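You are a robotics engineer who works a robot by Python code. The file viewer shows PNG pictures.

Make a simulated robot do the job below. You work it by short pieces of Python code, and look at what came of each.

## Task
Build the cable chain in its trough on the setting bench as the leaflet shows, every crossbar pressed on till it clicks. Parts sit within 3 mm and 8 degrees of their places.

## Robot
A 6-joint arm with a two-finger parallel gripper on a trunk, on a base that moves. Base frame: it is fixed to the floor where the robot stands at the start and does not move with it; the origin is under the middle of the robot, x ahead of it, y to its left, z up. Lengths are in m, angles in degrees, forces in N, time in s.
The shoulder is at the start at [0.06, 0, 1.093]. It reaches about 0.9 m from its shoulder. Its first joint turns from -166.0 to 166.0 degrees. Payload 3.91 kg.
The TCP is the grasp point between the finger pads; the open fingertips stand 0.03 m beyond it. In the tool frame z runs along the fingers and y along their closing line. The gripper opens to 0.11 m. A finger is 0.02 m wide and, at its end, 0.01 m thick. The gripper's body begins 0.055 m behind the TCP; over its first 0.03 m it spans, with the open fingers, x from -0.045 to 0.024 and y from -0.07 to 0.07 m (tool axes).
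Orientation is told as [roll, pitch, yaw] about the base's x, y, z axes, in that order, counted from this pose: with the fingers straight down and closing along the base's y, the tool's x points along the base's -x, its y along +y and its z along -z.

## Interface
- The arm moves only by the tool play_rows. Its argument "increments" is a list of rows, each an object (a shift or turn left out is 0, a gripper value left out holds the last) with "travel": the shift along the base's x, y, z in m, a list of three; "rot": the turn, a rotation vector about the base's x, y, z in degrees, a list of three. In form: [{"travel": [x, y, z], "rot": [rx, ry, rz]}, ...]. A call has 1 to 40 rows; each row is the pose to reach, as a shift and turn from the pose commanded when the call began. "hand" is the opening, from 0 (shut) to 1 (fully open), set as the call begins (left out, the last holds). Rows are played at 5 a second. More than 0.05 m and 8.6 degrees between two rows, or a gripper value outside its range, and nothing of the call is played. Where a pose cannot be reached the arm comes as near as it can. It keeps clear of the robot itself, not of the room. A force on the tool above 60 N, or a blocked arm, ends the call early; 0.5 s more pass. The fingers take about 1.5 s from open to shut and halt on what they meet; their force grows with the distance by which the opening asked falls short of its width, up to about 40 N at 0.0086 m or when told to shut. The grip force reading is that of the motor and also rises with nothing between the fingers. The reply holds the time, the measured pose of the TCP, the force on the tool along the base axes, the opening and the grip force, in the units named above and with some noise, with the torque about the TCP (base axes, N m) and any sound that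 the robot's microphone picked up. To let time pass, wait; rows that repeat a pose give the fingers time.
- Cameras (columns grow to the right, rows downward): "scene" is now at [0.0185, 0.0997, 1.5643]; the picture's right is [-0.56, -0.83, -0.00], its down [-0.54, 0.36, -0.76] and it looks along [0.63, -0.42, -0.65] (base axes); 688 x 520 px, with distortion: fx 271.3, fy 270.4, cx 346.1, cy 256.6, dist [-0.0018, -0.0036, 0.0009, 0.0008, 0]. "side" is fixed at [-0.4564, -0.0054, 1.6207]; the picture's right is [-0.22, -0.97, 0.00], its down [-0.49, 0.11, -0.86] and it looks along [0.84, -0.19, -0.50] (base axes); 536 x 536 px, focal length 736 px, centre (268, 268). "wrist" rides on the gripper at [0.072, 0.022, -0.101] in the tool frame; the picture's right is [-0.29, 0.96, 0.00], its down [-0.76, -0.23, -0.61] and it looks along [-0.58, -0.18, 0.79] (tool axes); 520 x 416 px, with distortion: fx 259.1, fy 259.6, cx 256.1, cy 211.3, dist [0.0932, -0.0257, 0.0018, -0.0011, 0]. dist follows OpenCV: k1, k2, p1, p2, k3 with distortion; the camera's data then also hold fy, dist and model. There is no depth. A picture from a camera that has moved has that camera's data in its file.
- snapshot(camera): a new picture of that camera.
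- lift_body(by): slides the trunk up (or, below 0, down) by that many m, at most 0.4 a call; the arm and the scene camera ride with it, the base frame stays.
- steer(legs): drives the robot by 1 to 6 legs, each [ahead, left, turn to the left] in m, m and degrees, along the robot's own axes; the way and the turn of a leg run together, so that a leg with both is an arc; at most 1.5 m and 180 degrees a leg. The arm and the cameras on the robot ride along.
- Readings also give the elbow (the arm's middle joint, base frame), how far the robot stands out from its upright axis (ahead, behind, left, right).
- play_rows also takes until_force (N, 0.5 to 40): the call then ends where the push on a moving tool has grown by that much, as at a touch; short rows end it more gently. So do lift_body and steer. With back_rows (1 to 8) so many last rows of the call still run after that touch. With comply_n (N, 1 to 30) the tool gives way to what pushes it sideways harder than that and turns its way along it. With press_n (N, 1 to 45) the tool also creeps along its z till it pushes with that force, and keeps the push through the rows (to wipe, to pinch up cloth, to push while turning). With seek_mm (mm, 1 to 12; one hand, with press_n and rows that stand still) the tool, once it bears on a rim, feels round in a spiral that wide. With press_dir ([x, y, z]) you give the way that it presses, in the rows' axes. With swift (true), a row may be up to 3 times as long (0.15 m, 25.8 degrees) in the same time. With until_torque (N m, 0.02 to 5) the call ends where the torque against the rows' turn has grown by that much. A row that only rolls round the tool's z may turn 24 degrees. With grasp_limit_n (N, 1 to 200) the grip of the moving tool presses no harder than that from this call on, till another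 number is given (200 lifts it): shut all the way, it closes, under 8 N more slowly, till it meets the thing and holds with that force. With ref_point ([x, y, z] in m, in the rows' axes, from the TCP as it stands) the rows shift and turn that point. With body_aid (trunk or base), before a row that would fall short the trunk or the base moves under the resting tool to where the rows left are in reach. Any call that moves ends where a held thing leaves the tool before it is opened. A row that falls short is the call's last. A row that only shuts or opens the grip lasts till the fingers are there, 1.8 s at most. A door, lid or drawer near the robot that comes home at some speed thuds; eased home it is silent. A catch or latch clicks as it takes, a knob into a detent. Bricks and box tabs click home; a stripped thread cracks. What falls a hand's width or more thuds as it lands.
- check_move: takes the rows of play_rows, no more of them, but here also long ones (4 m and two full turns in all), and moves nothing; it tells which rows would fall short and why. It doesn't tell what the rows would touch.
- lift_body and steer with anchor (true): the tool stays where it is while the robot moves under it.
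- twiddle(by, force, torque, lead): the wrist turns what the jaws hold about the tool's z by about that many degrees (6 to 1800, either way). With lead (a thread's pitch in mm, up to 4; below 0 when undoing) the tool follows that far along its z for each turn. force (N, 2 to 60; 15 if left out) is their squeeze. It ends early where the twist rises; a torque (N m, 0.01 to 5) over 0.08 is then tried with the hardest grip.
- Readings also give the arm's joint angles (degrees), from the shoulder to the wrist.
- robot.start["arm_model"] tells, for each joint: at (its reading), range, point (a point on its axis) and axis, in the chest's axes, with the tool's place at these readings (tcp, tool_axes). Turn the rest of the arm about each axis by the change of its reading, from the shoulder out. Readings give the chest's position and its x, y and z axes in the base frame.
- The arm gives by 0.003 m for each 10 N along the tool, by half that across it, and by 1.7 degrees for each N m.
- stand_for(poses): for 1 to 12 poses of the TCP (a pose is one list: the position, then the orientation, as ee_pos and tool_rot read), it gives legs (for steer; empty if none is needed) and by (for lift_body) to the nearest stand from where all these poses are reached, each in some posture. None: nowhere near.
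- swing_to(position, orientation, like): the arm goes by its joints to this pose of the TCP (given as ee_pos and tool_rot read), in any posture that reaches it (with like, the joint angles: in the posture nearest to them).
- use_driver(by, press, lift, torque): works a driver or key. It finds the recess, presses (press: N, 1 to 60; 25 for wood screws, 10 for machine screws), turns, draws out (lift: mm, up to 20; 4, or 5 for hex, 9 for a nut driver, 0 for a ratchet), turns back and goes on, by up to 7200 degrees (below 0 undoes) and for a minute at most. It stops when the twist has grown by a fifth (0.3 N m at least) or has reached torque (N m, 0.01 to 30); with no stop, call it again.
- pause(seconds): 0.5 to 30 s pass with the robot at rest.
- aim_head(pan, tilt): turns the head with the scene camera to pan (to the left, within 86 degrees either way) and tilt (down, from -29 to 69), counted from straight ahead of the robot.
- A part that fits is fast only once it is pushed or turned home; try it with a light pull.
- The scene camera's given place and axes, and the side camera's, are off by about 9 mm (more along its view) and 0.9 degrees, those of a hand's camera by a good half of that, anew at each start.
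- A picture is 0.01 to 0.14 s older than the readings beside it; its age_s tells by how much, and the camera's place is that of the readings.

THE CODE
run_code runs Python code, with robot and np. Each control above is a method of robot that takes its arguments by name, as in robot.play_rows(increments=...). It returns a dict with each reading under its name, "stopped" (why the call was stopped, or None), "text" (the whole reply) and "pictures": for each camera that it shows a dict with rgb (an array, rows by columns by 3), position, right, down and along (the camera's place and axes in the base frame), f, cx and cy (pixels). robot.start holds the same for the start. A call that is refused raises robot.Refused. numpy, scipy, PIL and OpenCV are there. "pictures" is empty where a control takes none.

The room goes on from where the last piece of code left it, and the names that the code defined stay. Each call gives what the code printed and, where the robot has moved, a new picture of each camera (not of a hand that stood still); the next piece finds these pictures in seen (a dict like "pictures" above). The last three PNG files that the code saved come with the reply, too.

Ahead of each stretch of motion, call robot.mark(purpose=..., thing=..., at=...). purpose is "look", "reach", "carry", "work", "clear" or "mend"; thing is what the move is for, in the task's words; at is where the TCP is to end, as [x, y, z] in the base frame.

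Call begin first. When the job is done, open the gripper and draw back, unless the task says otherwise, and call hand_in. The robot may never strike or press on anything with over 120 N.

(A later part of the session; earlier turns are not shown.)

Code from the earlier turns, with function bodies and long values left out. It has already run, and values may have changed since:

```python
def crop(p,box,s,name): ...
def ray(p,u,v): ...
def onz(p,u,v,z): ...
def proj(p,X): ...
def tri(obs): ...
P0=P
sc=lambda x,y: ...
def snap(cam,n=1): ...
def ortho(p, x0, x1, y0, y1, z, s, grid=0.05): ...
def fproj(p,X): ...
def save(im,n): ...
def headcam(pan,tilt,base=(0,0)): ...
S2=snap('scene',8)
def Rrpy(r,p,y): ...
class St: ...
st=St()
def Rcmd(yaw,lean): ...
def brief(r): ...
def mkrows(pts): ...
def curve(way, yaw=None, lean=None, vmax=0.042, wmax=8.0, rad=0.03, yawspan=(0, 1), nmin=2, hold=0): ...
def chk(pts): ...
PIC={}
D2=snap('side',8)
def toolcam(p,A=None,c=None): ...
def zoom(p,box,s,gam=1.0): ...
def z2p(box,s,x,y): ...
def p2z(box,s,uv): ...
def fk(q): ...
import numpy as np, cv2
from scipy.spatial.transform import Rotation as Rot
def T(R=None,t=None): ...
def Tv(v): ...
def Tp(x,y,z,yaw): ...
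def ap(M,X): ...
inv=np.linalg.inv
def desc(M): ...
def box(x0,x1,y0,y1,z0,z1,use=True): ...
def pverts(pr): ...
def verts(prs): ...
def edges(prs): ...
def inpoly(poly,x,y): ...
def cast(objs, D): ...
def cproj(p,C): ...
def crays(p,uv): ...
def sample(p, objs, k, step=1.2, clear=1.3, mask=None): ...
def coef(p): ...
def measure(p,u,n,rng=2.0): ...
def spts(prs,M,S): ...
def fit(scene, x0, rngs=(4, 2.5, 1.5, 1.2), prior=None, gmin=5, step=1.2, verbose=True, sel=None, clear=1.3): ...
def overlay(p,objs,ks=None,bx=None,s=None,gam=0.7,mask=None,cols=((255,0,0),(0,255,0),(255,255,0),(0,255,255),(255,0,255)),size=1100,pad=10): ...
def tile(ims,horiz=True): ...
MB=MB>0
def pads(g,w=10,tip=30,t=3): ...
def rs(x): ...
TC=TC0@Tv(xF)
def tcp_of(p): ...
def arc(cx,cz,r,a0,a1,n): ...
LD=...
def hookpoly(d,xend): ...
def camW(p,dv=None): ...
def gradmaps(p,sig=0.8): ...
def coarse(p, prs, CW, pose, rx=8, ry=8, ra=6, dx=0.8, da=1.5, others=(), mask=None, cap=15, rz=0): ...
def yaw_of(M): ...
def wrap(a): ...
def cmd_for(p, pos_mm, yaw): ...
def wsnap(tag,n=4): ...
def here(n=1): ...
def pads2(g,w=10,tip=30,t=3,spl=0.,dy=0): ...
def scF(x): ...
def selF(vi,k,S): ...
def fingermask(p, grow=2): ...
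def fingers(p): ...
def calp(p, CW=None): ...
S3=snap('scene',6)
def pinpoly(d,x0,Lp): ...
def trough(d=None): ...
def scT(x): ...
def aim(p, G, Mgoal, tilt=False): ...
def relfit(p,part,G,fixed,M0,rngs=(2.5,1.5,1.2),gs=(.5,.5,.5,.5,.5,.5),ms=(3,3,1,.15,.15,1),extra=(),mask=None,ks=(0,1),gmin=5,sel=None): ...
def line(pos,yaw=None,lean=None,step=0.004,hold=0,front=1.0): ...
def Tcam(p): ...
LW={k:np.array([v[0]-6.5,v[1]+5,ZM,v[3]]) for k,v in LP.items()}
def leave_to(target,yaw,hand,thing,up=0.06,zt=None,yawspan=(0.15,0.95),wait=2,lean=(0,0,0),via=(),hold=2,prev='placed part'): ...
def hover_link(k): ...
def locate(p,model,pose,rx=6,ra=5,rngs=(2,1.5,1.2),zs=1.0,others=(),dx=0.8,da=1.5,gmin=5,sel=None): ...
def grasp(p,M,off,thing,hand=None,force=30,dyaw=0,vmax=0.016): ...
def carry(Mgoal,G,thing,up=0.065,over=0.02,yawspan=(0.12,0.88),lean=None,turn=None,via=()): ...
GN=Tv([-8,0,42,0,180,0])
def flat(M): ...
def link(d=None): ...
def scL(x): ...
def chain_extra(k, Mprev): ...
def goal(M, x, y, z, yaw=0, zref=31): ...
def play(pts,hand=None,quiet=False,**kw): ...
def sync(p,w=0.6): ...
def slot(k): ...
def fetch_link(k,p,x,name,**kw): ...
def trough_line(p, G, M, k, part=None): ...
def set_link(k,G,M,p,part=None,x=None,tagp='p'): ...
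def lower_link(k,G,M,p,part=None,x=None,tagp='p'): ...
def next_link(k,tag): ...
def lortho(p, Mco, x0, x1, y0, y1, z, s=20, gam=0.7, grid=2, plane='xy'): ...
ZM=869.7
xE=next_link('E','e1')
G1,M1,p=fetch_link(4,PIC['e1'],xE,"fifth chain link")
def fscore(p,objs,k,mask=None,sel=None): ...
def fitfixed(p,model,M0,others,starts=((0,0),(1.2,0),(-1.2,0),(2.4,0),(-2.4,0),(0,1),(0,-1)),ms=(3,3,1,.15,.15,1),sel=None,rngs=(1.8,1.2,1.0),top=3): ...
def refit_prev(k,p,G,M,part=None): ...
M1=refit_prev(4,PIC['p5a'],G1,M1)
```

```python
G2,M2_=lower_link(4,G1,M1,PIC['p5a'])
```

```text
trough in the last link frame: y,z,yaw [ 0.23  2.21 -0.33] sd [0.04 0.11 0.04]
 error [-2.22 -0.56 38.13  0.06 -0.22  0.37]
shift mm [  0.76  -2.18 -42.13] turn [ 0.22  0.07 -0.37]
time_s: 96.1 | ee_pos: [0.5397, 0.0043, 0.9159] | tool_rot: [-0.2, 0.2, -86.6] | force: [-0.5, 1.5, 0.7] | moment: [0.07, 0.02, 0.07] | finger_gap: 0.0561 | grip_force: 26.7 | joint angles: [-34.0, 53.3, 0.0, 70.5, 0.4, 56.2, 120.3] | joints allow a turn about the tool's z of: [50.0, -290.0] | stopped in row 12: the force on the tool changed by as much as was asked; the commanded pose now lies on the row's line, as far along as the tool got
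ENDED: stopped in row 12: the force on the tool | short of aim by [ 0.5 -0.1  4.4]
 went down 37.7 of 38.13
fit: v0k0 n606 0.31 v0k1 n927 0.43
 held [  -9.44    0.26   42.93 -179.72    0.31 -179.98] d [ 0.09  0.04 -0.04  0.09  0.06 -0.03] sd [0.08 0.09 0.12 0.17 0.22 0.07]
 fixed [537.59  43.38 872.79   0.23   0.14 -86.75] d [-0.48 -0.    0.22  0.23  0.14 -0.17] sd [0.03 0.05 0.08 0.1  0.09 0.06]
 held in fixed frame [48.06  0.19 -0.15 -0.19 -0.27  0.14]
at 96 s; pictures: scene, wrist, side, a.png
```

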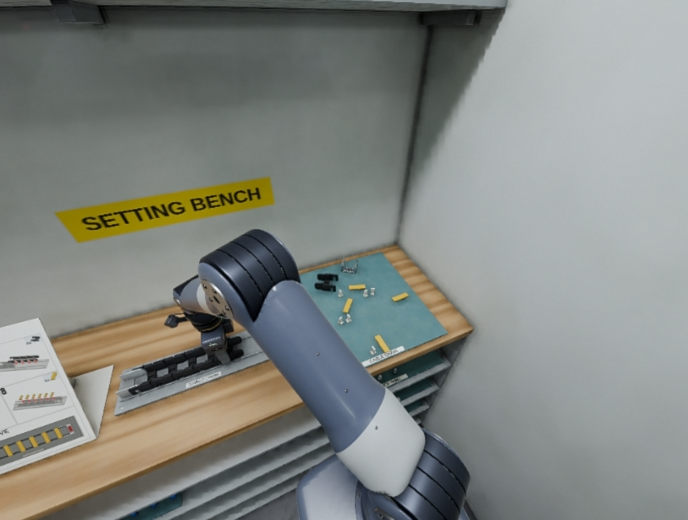

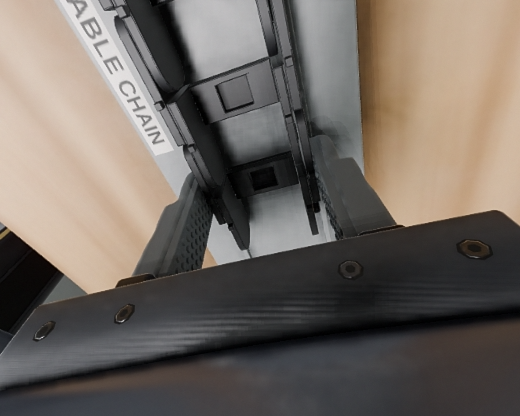

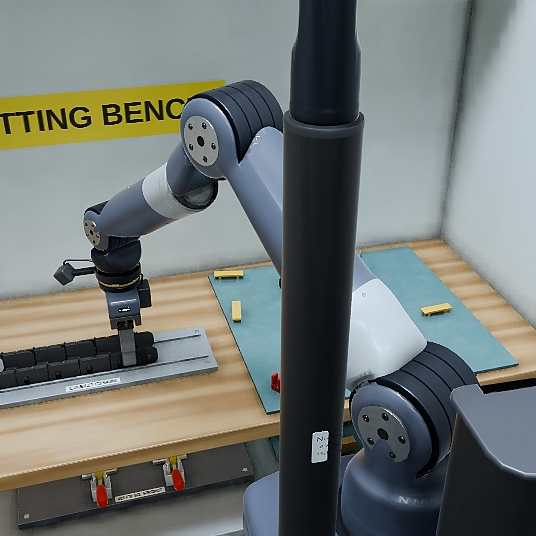

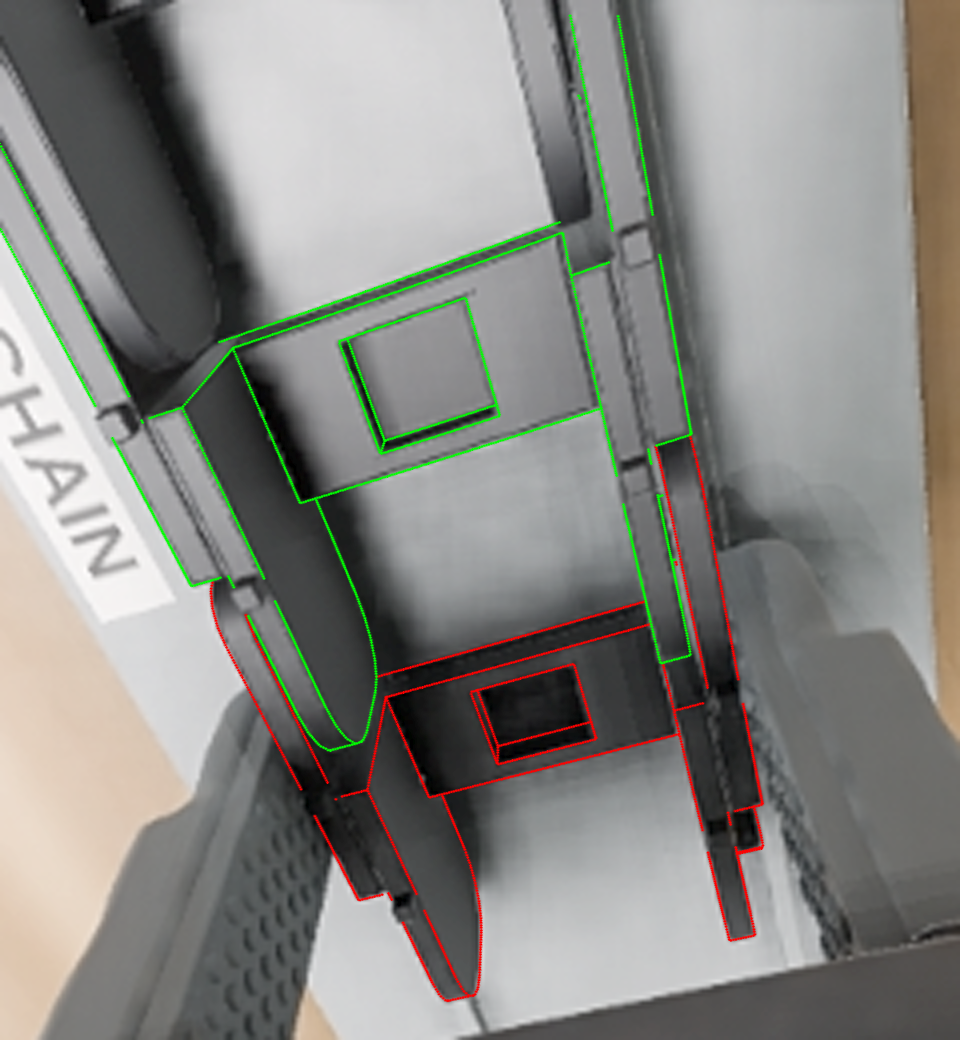

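```python
def undist(p,uv): D=crays(p,uv);return D[:,:2]/D[:,2:]
def leaf(p,corners,L=395.,Wd=117.5):
    rect=np.float32([[0,0],[L,0],[L,Wd],[0,Wd]]);c=np.array(corners,float)
    for it in range(6):
        H=cv2.getPerspectiveTransform(rect,np.float32(undist(p,c)))
        def f(X): q=np.c_[X,np.ones(len(X))]@H.T;return cproj(p,q/q[:,2:])
        lines=[]
        for i in range(4):
            t=np.linspace(.08,.92,40)[:,None];u=f(rect[i]*(1-t)+rect[(i+1)%4]*t);tg=u[-1]-u[0];tg/=np.linalg.norm(tg);n=np.tile([-tg[1],tg[0]],(40,1))
            d,g=measure(p,u,n,1.5);m=undist(p,u+d[:,None]*n)[g>10];vx,vy,x0,y0=cv2.fitLine(np.float32(m),cv2.DIST_HUBER,0.001,1e-6,1e-6).ravel();lines.append(np.cross([x0,y0,1],[x0+vx,y0+vy,1]))
        q=np.array([np.cross(lines[i-1],lines[i]) for i in range(4)]);c=cproj(p,q/q[:,2:])
    s=3;xx,yy=np.meshgrid((np.arange(int((L+40)*s))+.5)/s-20,(np.arange(int((Wd+30)*s))+.5)/s-15);uv=f(np.c_[xx.ravel(),yy.ravel()]).astype(np.float32)
    im=cv2.remap(p['rgb'],uv[:,0].reshape(xx.shape),uv[:,1].reshape(xx.shape),cv2.INTER_CUBIC);F=im.astype(float)
    yel=np.clip(F[...,0]+F[...,1]-2*F[...,2]-40,0,None);red=np.clip(F[...,0]-F[...,1]-15,0,None);out=[]
    for k in range(6):
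        m=np.abs(xx-(74.5+47.8*k))<22;w=yel*m;out.append(((w*xx).sum()/w.sum(),(w*yy).sum()/w.sum()))
    w=red*(xx>340);print(np.round(out,1).T,'pitch',np.polyfit(range(6),np.array(out)[:,0],1).round(2),'comb',round((w*xx).sum()/w.sum(),1),round((w*yy).sum()/w.sum(),1))
    for gx in range(0,400,10): cv2.line(im,(int((gx+20)*s),0),(int((gx+20)*s),12 if gx%50 else 25),(255,0,255),1)
    return im
a=leaf(P0['scene'],[z2p((0,290),5,*c) for c in((317,797),(815,522),(866,612),(395,897))])
b=leaf(S2,[z2p((0,250),5,*c) for c in((678,689),(1088,546),(1120,638),(718,787))])
c=leaf(S3,[(-10,447),(76,414),(84,435),(0,474)]) if 0 else b*0
save(tile([a,b],False),'a.png')
```

```text
[[ 76.5 123.9 171.2 218.9 266.  313.5]
 [ 59.   58.8  59.1  58.8  59.3  59. ]] pitch [47.4  76.51] comb 360.8 59.1
[[ 76.2 123.8 171.2 218.8 266.  313.5]
 [ 58.4  58.5  58.9  58.6  58.8  59.4]] pitch [47.45 76.3 ] comb 360.6 59.1
at 96 s; pictures: a.png
```

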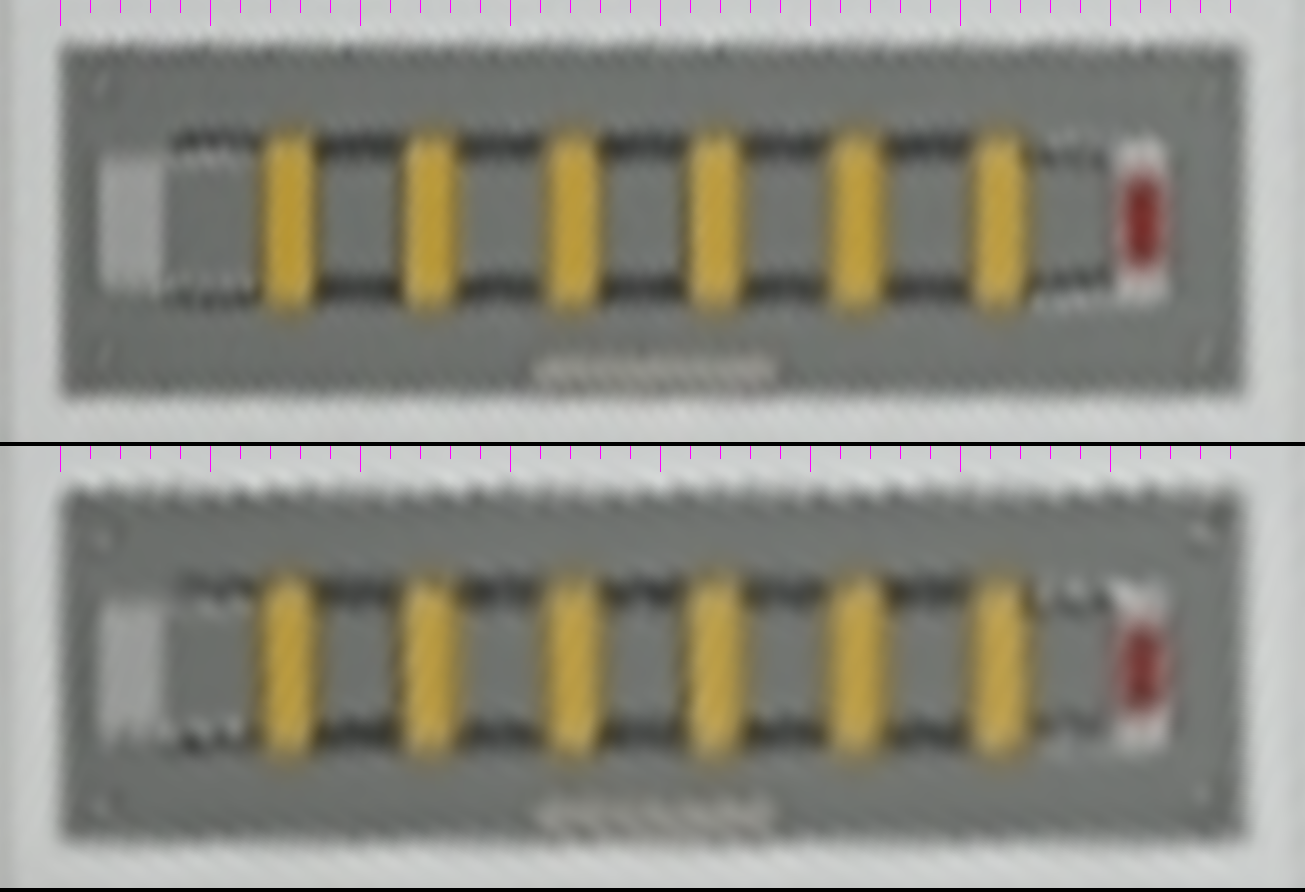

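```python
TR=Tp(527.3,209.9,873.0,-86.5);print(desc(slot(3)),desc(slot(4)))
LW['A'][2]=ZM
xA=next_link('A','a1')
```

```text
[537.51  42.91 873.     0.     0.   -86.5 ] [540.41  -4.5  873.     0.     0.   -86.5 ]
time_s: 103.7 | ee_pos: [0.7053, -0.3405, 0.9614] | tool_rot: [0.0, 0.2, 60.9] | force: [-0.3, 0.5, 0.4] | mean force: [0.08, 0.05, -0.02] | moment: [-0.01, 0.03, 0.01] | finger_gap: 0.068 | grip_force: 0.1 | joint angles: [4.0, 60.2, 0.0, 47.8, -0.2, 72.1, -64.9] | joints allow a turn about the tool's z of: [230.0, -100.0]
 sync [ 0.1 -0.7 -0.4]
fit: v0k0 n568 0.24
 located [ 704.63 -334.14  870.41   62.67] sd [0.06 0.06 0.17 0.07] off guess [-4.4 -1.1  0.7  1.7] score 8.8
at 104 s; pictures: scene, wrist, side, a.png
```

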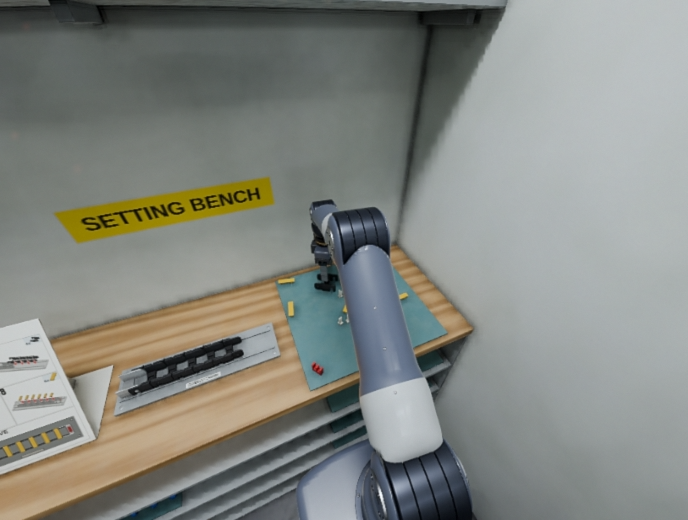

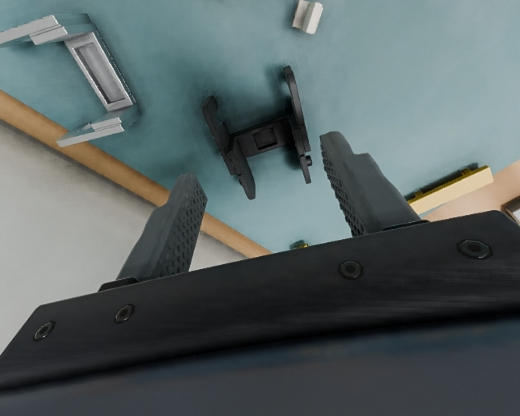

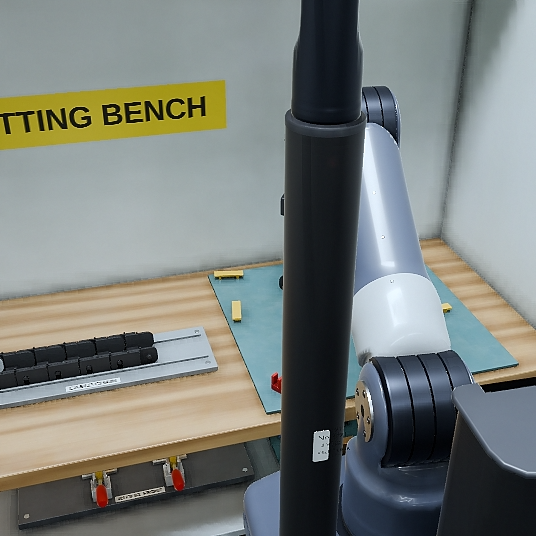

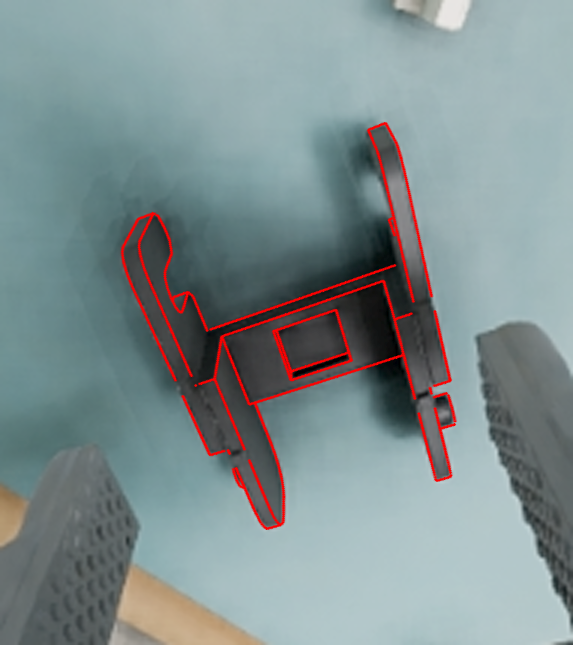

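```python
def fetch_link(k,p,x,name,**kw):
    r=grasp(p,Tp(*x),[-8,0,42],name)
    assert 0.054<r['finger_gap']<0.058
    wsnap('g%d'%(k+1))
    r=carry(slot(k)@Tp(0,0,39,0),GN,name,**kw)
    p=wsnap('p%da'%(k+1));sync(p)
    G,M=relfit(p,link(),Tv([-8.3,0.25,42.6,0,180,0]),link(),slot(k-1),extra=chain_extra(k,slot(k-1)),gs=(1,1,1,.5,.5,.5),rngs=(3,2,1.5,1.2))
    M=refit_prev(k,p,G,M)
    return G,M,p
G1,M1,p=fetch_link(5,PIC['a1'],xA,"sixth chain link")
save(lortho(p,camW(p)@flat(M1),90,150,-70,70,0,s=7,gam=1,grid=5),'b.png')
```

```text
time_s: 105.1 | ee_pos: [0.7012, -0.3406, 0.9117] | tool_rot: [0.0, 0.3, 62.6] | force: [0.3, -0.1, 0.2] | moment: [0.01, 0.01, -0.01] | finger_gap: 0.068 | grip_force: 0.1 | joint angles: [4.0, 63.4, 0.0, 50.5, -0.2, 66.3, -66.6] | joints allow a turn about the tool's z of: [240.0, -100.0]
time_s: 106.0 | ee_pos: [0.7017, -0.3403, 0.9116] | tool_rot: [-0.1, 0.4, 62.7] | force: [-0.5, 0.8, -0.5] | mean force: [0.07, -0.06, -0.03] | moment: [0.03, 0.0, 0.03] | finger_gap: 0.0564 | grip_force: 28.1 | joint angles: [4.0, 63.4, 0.0, 50.6, -0.4, 66.0, -66.5] | joints allow a turn about the tool's z of: [240.0, -100.0]
time_s: 112.7 | ee_pos: [0.5433, -0.0449, 0.9544] | tool_rot: [-0.1, 0.0, -86.4] | force: [0.0, -0.4, 0.2] | mean force: [-0.03, 0.1, -0.32] | moment: [0.04, 0.02, 0.01] | finger_gap: 0.0564 | grip_force: 27.3 | joint angles: [-29.4, 46.8, 0.0, 75.4, 0.1, 57.8, 115.7] | joints allow a turn about the tool's z of: [50.0, -280.0]
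 sync [ 0.1 -0.   0.1]
fit: v0k0 n734 0.32 v0k1 n780 0.42
 held [  -8.2     0.31   42.78 -179.62   -0.01 -179.97] d [-0.1   0.06 -0.18  0.38  0.01 -0.03] sd [0.06 0.06 0.11 0.12 0.19 0.06]
 fixed [540.82  -5.58 873.42   0.19   0.09 -86.35] d [1.1  0.34 0.42 0.18 0.09 0.15] sd [0.04 0.06 0.14 0.11 0.11 0.06]
 held in fixed frame [46.6   0.   37.95  0.09 -0.1  -0.1 ]
  score 0.682 [-0.01  0.    0.04  0.16  0.07 -0.  ]
  score 0.680 [ 0.12 -0.06 -0.22  0.14  0.04  0.08]
  score 0.642 [-0.17  0.26  0.98  0.06  0.09 -0.15]
 held in fixed frame [46.62 -0.01 37.9   0.11 -0.09 -0.1 ]
at 113 s; pictures: scene, wrist, side, a.png, b.png
```

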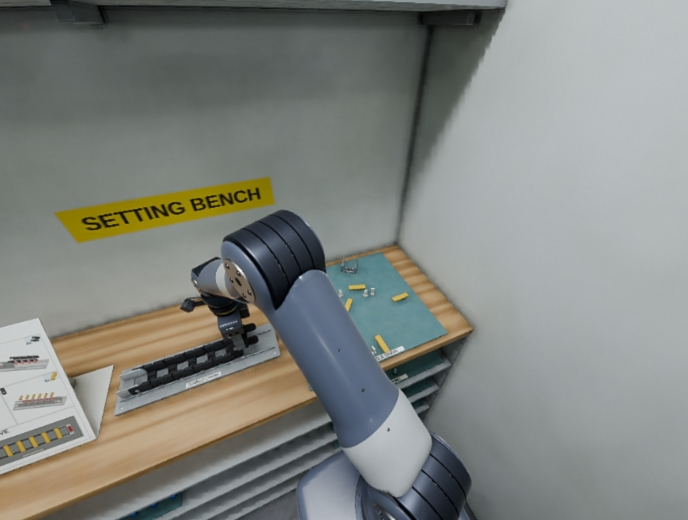

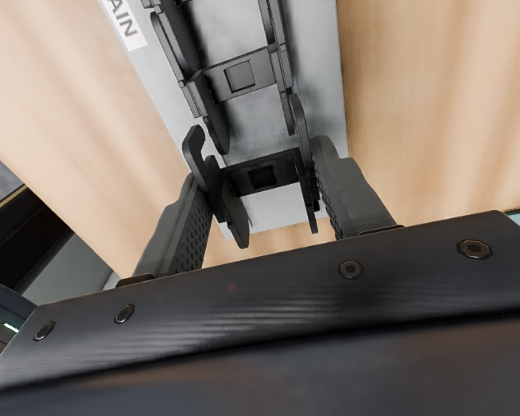

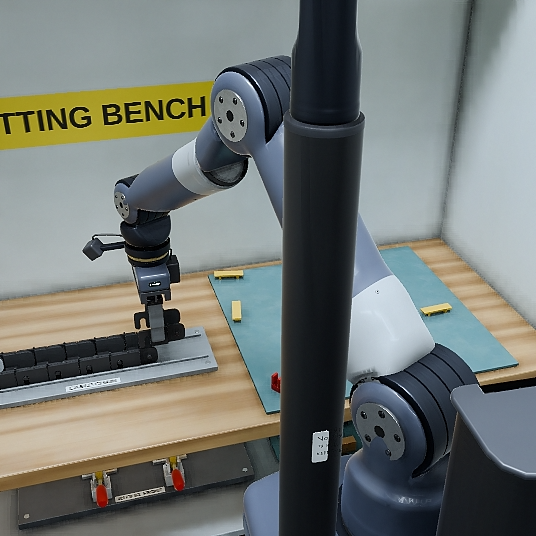

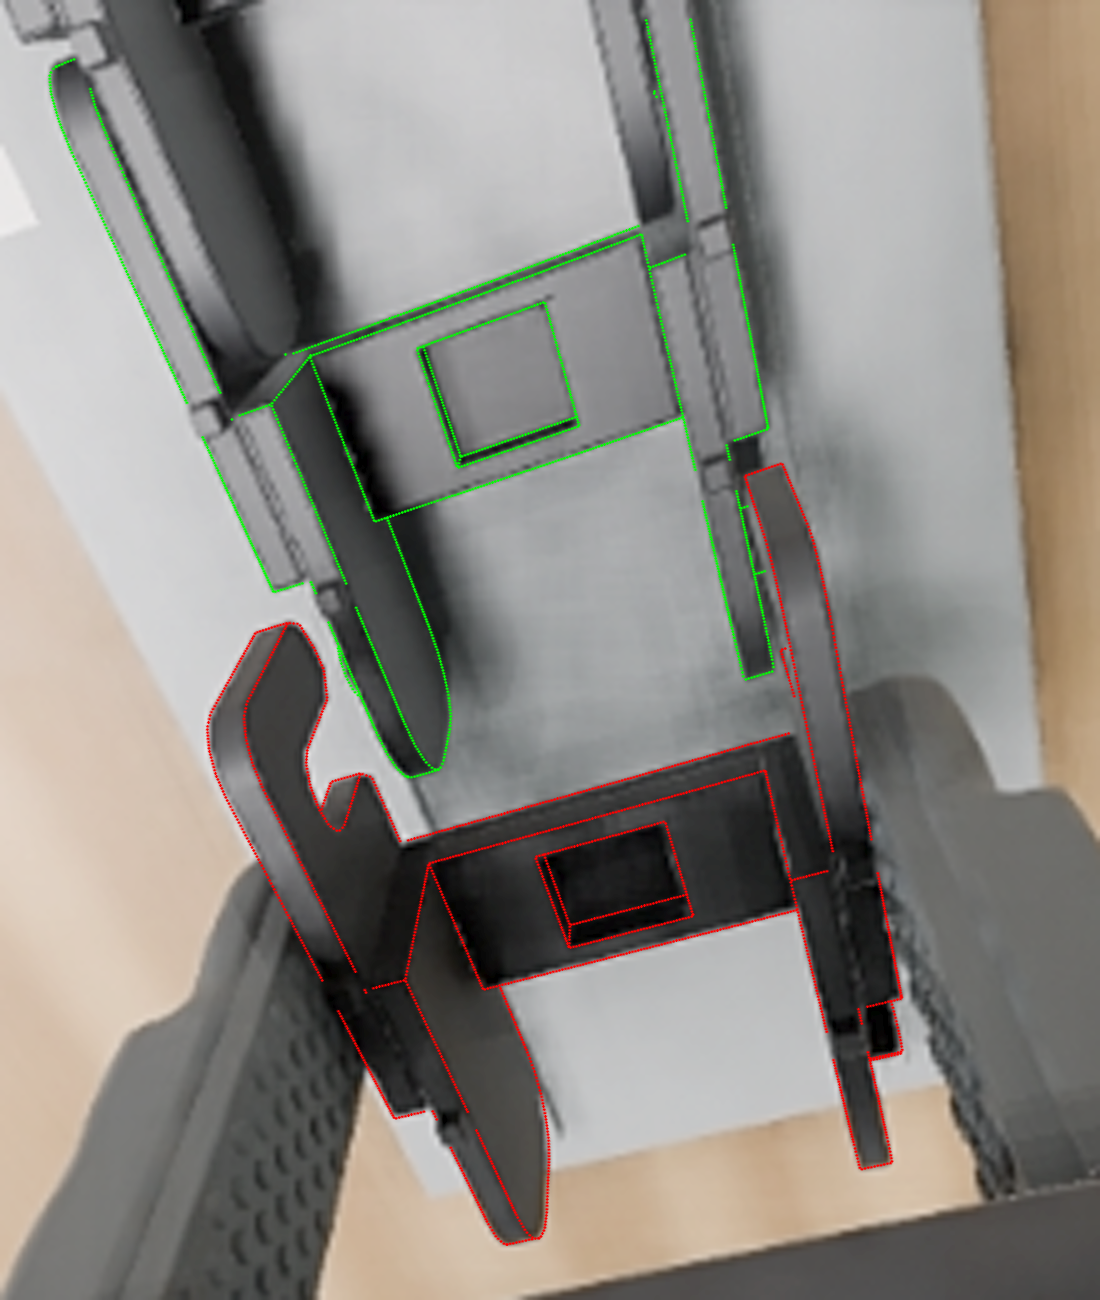

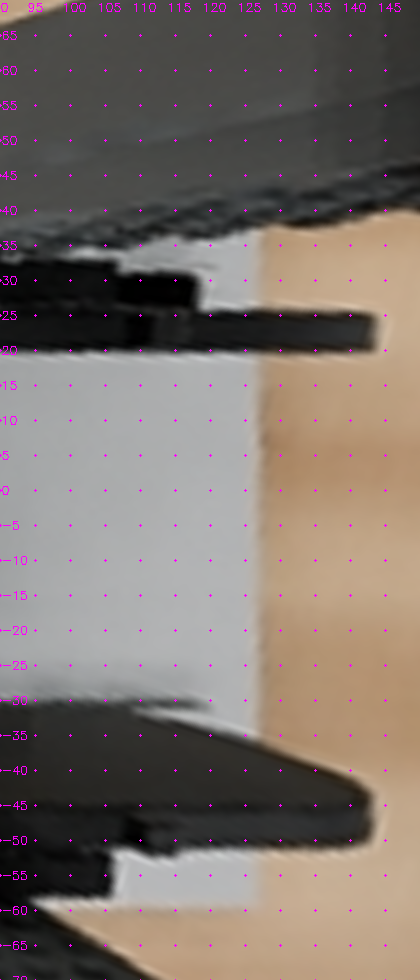

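```python
G2,M2_=lower_link(5,G1,M1,PIC['p6a'],x=46.8)
save(tile([zoom(PIC['a1'],(0,0,160,160),6,1.0),zoom(D2,(320,235,375,285),12,1.0)]),'b.png')
save(zoom(PIC['g6'],(0,0,520,300),2.5,1.0),'c.png')
```

```text
trough in the last link frame: y,z,yaw [-0.96  0.03 -0.26] sd [0.43 0.97 0.07]
 error [-0.18  0.33 37.84  0.27 -0.02  0.16]
shift mm [ -0.29  -0.19 -41.84] turn [-0.    0.27 -0.16]
time_s: 115.8 | ee_pos: [0.5428, -0.0444, 0.9162] | tool_rot: [-0.1, 0.0, -86.4] | force: [0.0, 0.3, 0.3] | moment: [0.04, 0.0, 0.04] | finger_gap: 0.0564 | grip_force: 27.5 | joint angles: [-29.4, 50.5, 0.0, 76.3, 0.1, 53.3, 115.7] | joints allow a turn about the tool's z of: [50.0, -280.0] | stopped in row 12: the force on the tool changed by as much as was asked; the commanded pose now lies on the row's line, as far along as the tool got
ENDED: stopped in row 12: the force on the tool | short of aim by [-0.2  0.7  3.6]
 went down 38.2 of 37.84
fit: v0k0 n653 0.31 v0k1 n896 0.47
 held [  -8.28    0.33   42.81 -179.6    -0.12 -179.93] d [ 0.08  0.02 -0.03  0.02  0.11 -0.03] sd [0.07 0.08 0.11 0.16 0.21 0.06]
 fixed [540.18  -4.73 872.94   0.25   0.04 -86.71] d [-0.48 -0.02 -0.28  0.25  0.04 -0.3 ] sd [0.03 0.05 0.08 0.1  0.09 0.05]
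 held in fixed frame [47.36  0.29  0.29  0.05  0.07  0.26]
at 116 s; pictures: scene, wrist, side, a.png, b.png, c.png
```

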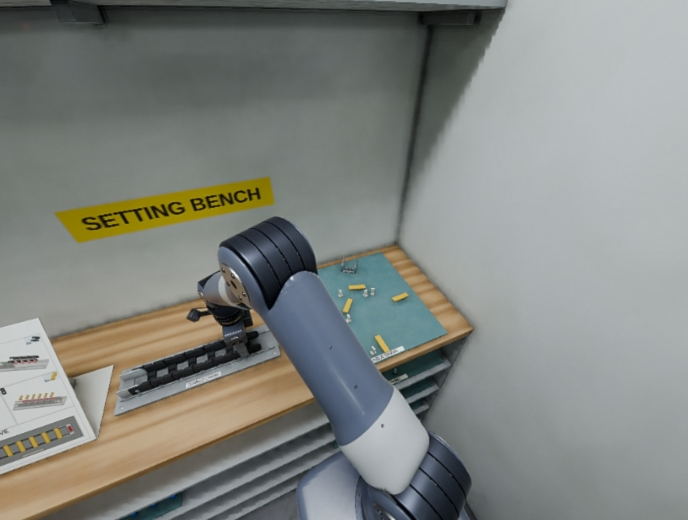

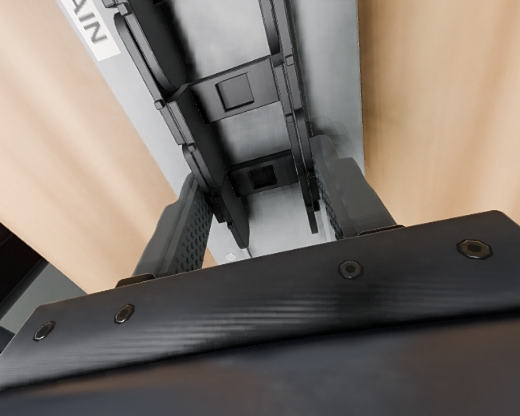

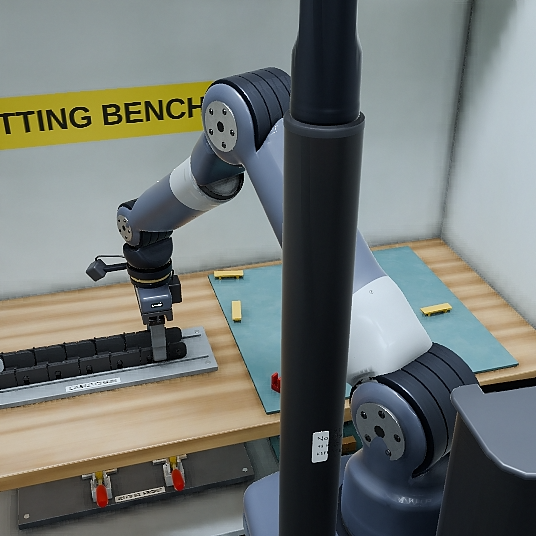

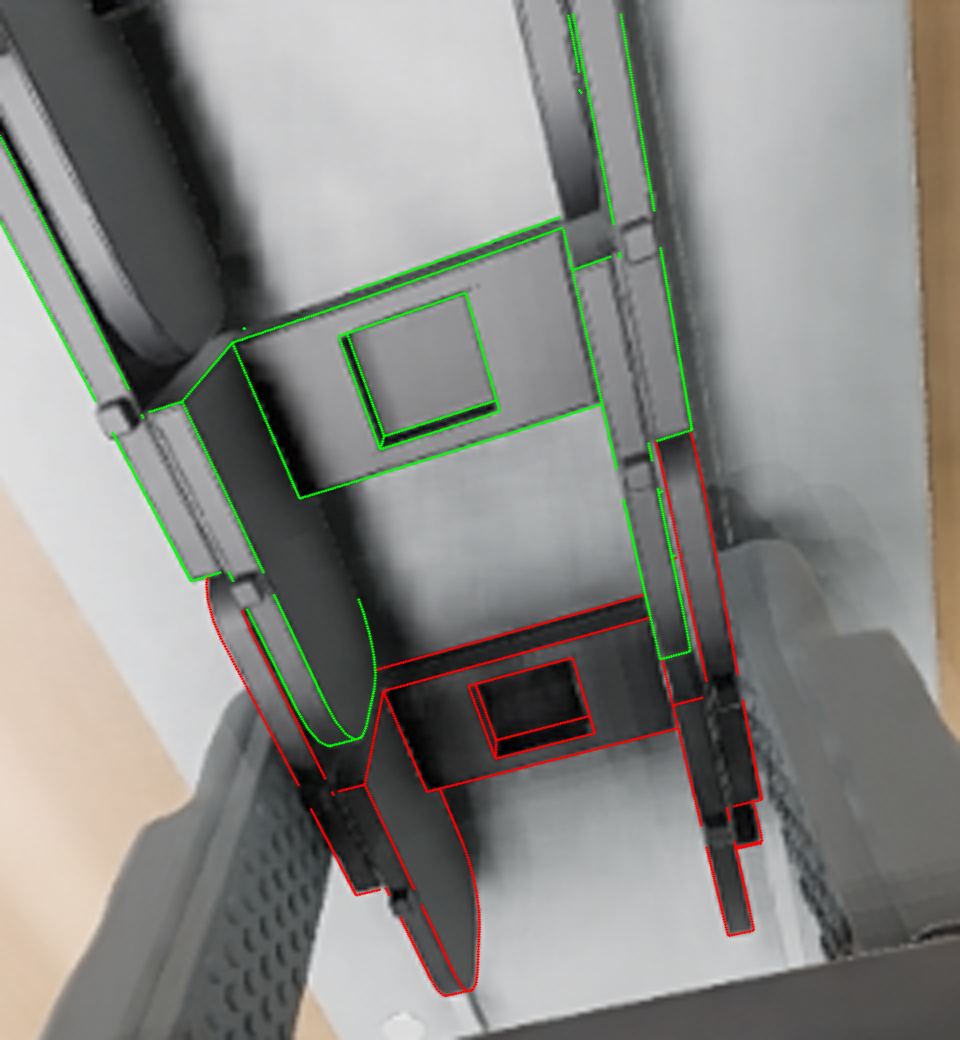

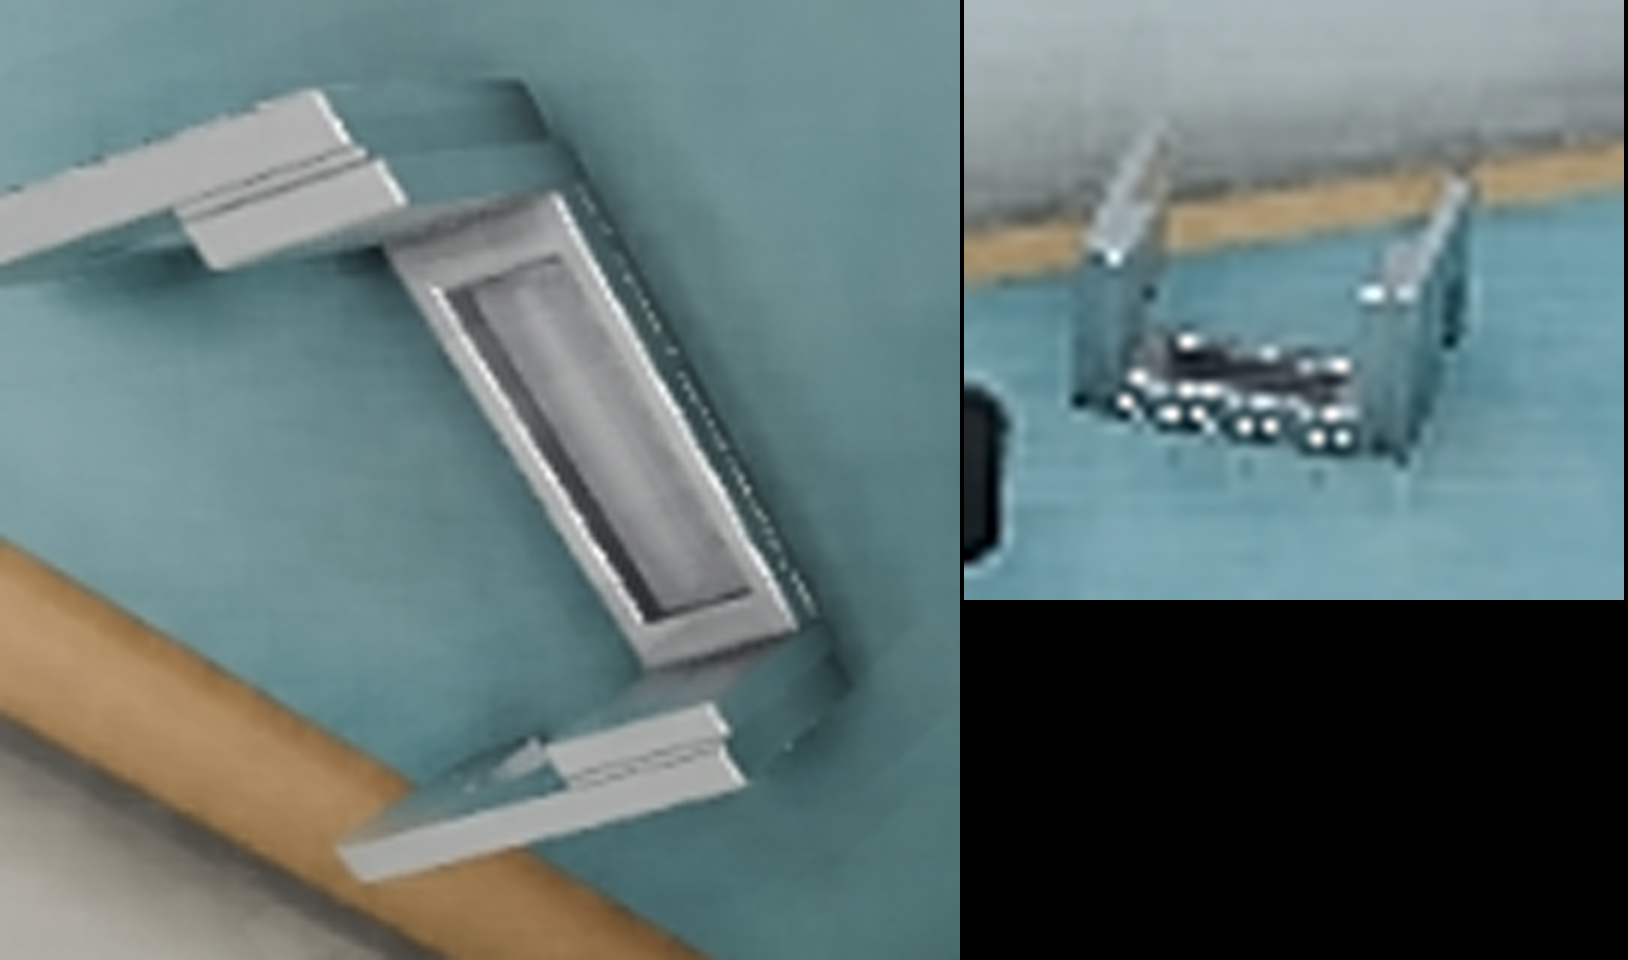

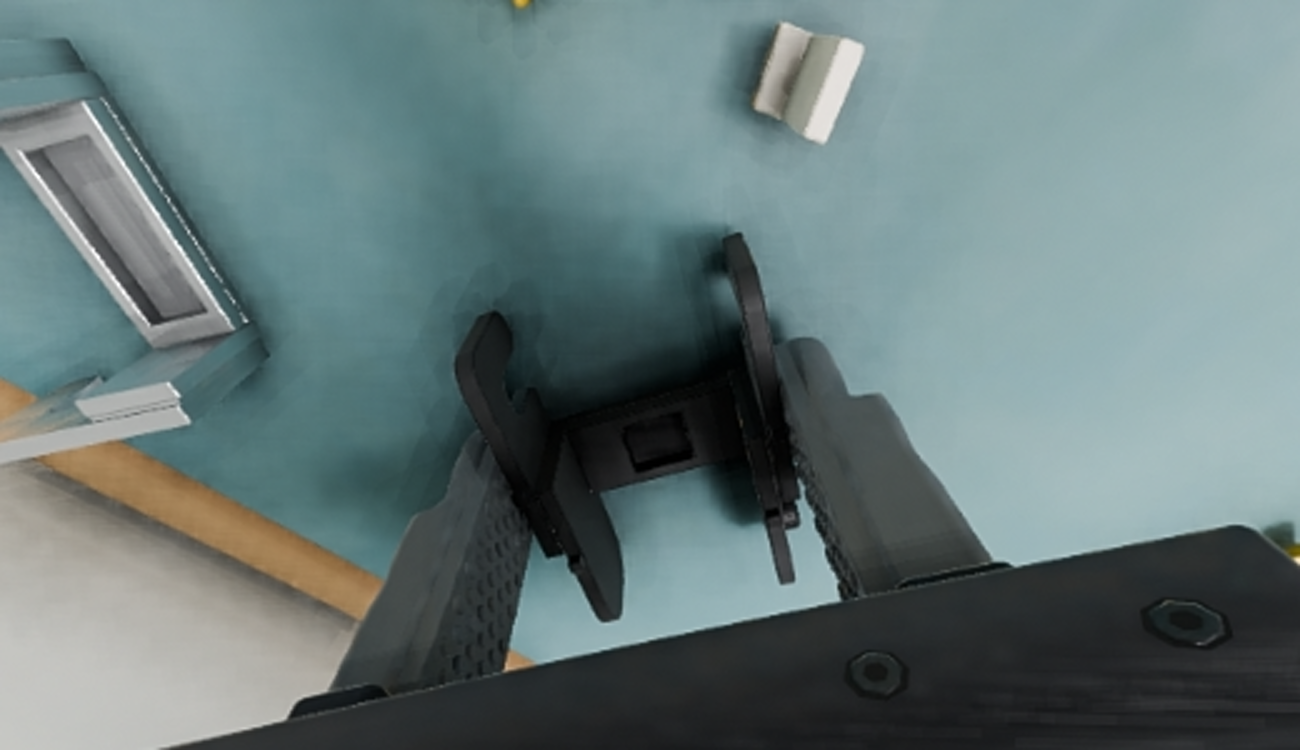

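```python
BD=dict(px=5.5,py=17,pc=0.,a=7.6,a3=9.3,bh=7.4,pd=5,bx=9.3,bx2=9.3,a2=9.3,H=LD['H'],Wo=LD['Wo'],t=LD['t'],Lh=LD['Lh'],Wn=LD['Wo']-2*LD['t']-LD['g'])
def bracket(b=None):
    b=BD if b is None else b;d=dict(LD);d.update(H=b['H'],Lh=b['Lh']);H=d['H'];Wo=b['Wo'];t=b['t'];Wn=b['Wn'];hk=hookpoly(d,b['a']);o=[]
    for s in(1,-1):
        o+=[(hk,'y',min(s*Wo,s*(Wo-t)),max(s*Wo,s*(Wo-t)),True),box(-b['a2'],b['a3'],s*Wn,s*(Wn+t),0,H),box(-b['a2'],b['a'],s*(Wn+t),s*(Wo-t),0,H,False)]
        o+=[box(-b['bx'],b['bx2'],s*b['py'],s*Wn,0,b['bh']),box(b['pc']+s*b['px'],b['bx2'] if s>0 else -b['bx'],-b['py'],b['py'],0,b['bh'])]
    o+=[box(b['pc']-b['px'],b['pc']+b['px'],-b['py'],b['py'],0,b['bh']-b['pd'])]
    return o
q=calp(PIC['a1']);A_=[onz(q,*z2p((0,0),6,*c),0.8775)*1000 for c in((435,288),(562,255),(752,594),(645,624))];print(np.round(A_,1));c=np.mean(A_,0);e=(A_[1]+A_[2]-A_[0]-A_[3]);yb=np.degrees(np.arctan2(e[1],e[0]));print(c,yb)
print('wall foot',[ (onz(q,u,v,0.867)*1000).round(0) for u,v in((2,119),(60,155),(140,200),(250,255))])
bk=['px','py','pc','a','a3','bh','pd','bx','bx2','a2'];B0=dict(BD)
def scB(x):
    b=dict(B0);b.update(zip(bk,x[10:]));m=bracket(b)
    return [(PIC['a1'],[(m,camW(PIC['a1'])@Tp(*x[:4]))],[0],MB),(PIC['g6'],[(m,camW(PIC['g6'],x[4:10])@Tp(*x[:4]))],[0],MB)]
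x0=np.r_[c[0],c[1],870,yb,np.zeros(6),[B0[k] for k in bk]]
x,sd=fit(scB,x0,rngs=(4,3,2,1.5,1.2),prior=lambda x:np.r_[(x[2]-870),x[4:7]/.8,x[7:10]/.15,(x[10:]-x0[10:])/[2,2,1,.5,.5,.5,1,.5,.5,.5]]*.6)
print(x[:10].round(2),{k:(round(v,2),round(s,2)) for k,v,s in zip(bk,x[10:].tolist(),sd[10:].tolist())});xBr=x
s_=scB(x);save(tile([overlay(*s_[0][:2],size=850,gam=1),overlay(*s_[1][:2],size=850,gam=1)]),'a.png')
```

```text
[[ 744.2 -450.9  877.5]
 [ 733.1 -443.7  877.5]
 [ 749.1 -417.7  877.5]
 [ 760.  -424.3  877.5]]
[ 746.62081477 -434.14323332  877.5       ] 147.8502598598747
wall foot [array([ 826., -472.,  867.]), array([ 828., -435.,  867.]), array([ 825., -371.,  867.]), array([ 810., -251.,  867.])]
fit: v0k0 n852 0.25 v1k0 n917 0.29
[ 747.11 -434.39  869.64  148.97   -0.41   -0.1    -1.59    0.03   -0.01    0.  ] {'px': (5.23, 0.04), 'py': (16.59, 0.08), 'pc': (-1.88, 0.15), 'a': (8.52, 0.16), 'a3': (9.72, 0.16), 'bh': (5.45, 0.07), 'pd': (4.5, 0.07), 'bx': (10.01, 0.15), 'bx2': (8.68, 0.14), 'a2': (8.62, 0.17)}
at 116 s; pictures: a.png
```

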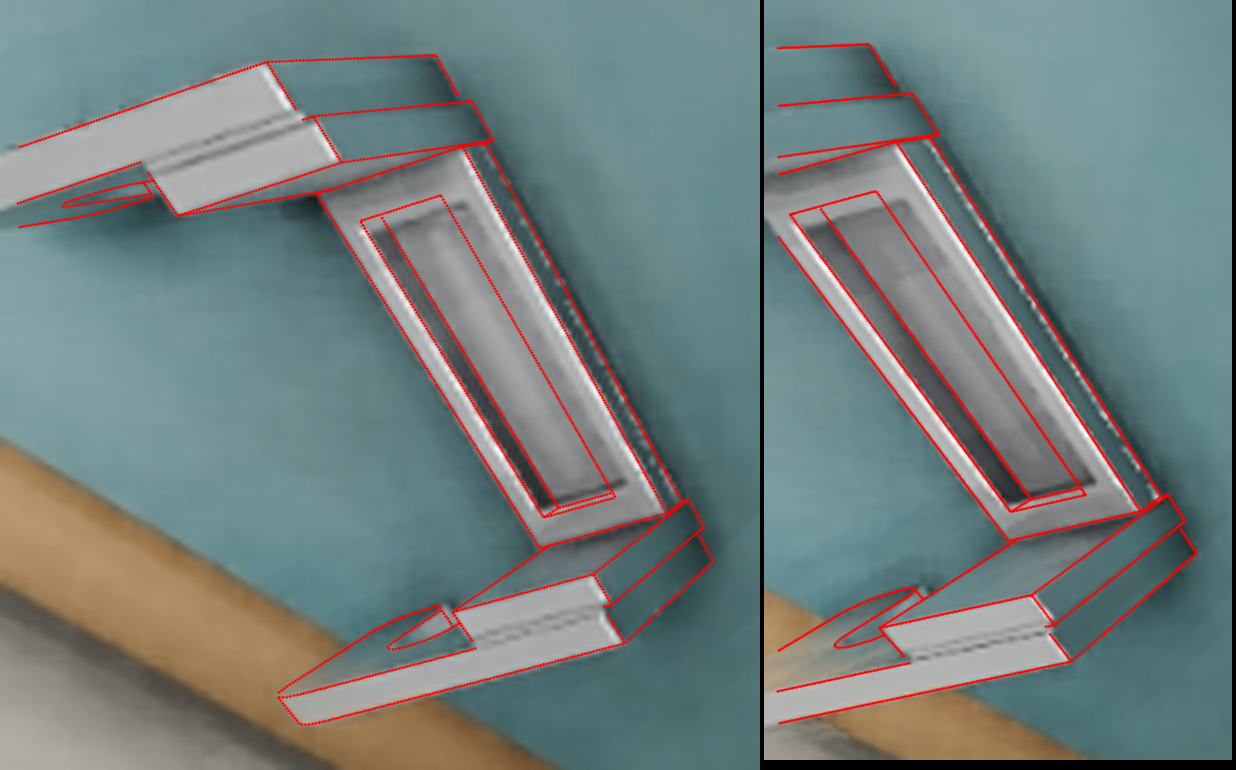

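```python
BD.update(bh=5.45,pd=3.5,py=15.5,px=5.5)
def split(R,near):
    z=R[:,2];a=np.cross([0,0,-1.],z);n=np.linalg.norm(a);ln=a/n*np.degrees(np.arcsin(min(1,n))) if n>1e-9 else np.zeros(3)
    Ry=Rot.from_rotvec(np.radians(ln)).as_matrix().T@R;y=yaw_of(T(Ry));return near+wrap(y-near),ln
TGB=Tp(-7.5,0,13,0)@Tv([0,0,0,0,15,0])@T(Rrpy(0,0,180))@Tp(0,0,-30,0)   # bracket <- tool
print(desc(TGB))
MBr=Tp(747.1-0.6*.857,-434.4+0.6*.515,ZM,149)
Mh=Tp(0,0,50,0)@MBr@TGB;yw,ln=split(Mh[:3,:3],st.yaw);print(Mh[:3,3],yw,ln)
body=np.array([[a,b,c] for a in(-45,24) for b in(-70,70) for c in(-55,-85)]);print('max x of body',ap(Mh,body)[:,0].max())
r=leave_to(Mh[:3,3]/1000,yw,0.62,"end bracket",up=0.07,lean=ln,yawspan=(0.12,0.7),via=[[0.68,-0.395,0.985]])
def sync(p,w=0.6):
    M=tcp_of(p);d=M[:3,3]/1000-st.p;st.p=st.p+w*d;st.yaw+=w*(split(M[:3,:3],st.yaw)[0]-st.yaw);p['cmd']=(st.p.copy(),st.yaw,st.lean.copy());print(' sync',(d*1000).round(1))
p=wsnap('k1');sync(p);xK=locate(p,bracket(),desc(MBr)[[0,1,2,5]],rx=4,ra=2)
save(overlay(*locate.sc[:2],ks=[0],mask=MB,pad=25,gam=1),'a.png');save(zoom(p,overlay.bx,overlay.s),'b.png')
```

```text
[  0.26   0.    41.98 180.    15.     0.  ]
[ 746.35901809 -433.95473568  961.67777479] -31.000000000000014 [ -7.72557112 -12.85750951  -0.        ]
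max x of body 807.4680676007391
time_s: 121.1 | ee_pos: [0.7459, -0.434, 0.962] | tool_rot: [0.1, -14.8, -31.3] | force: [0.4, 0.6, 0.4] | mean force: [0.11, -0.11, -0.05] | moment: [0.03, 0.03, 0.01] | finger_gap: 0.0683 | grip_force: 0.0 | joint angles: [10.3, 61.2, 0.0, 47.0, -6.1, 58.0, 23.7] | joints allow a turn about the tool's z of: [150.0, -190.0]
 sync [-0.8  0.2  0.3]
fit: v0k0 n617 0.44
 located [ 747.82 -434.38  870.12  148.89] sd [0.08 0.08 0.18 0.11] off guess [ 1.2 -0.3  0.4 -0.1] score 10.6
at 121 s; pictures: scene, wrist, side, a.png, b.png
```

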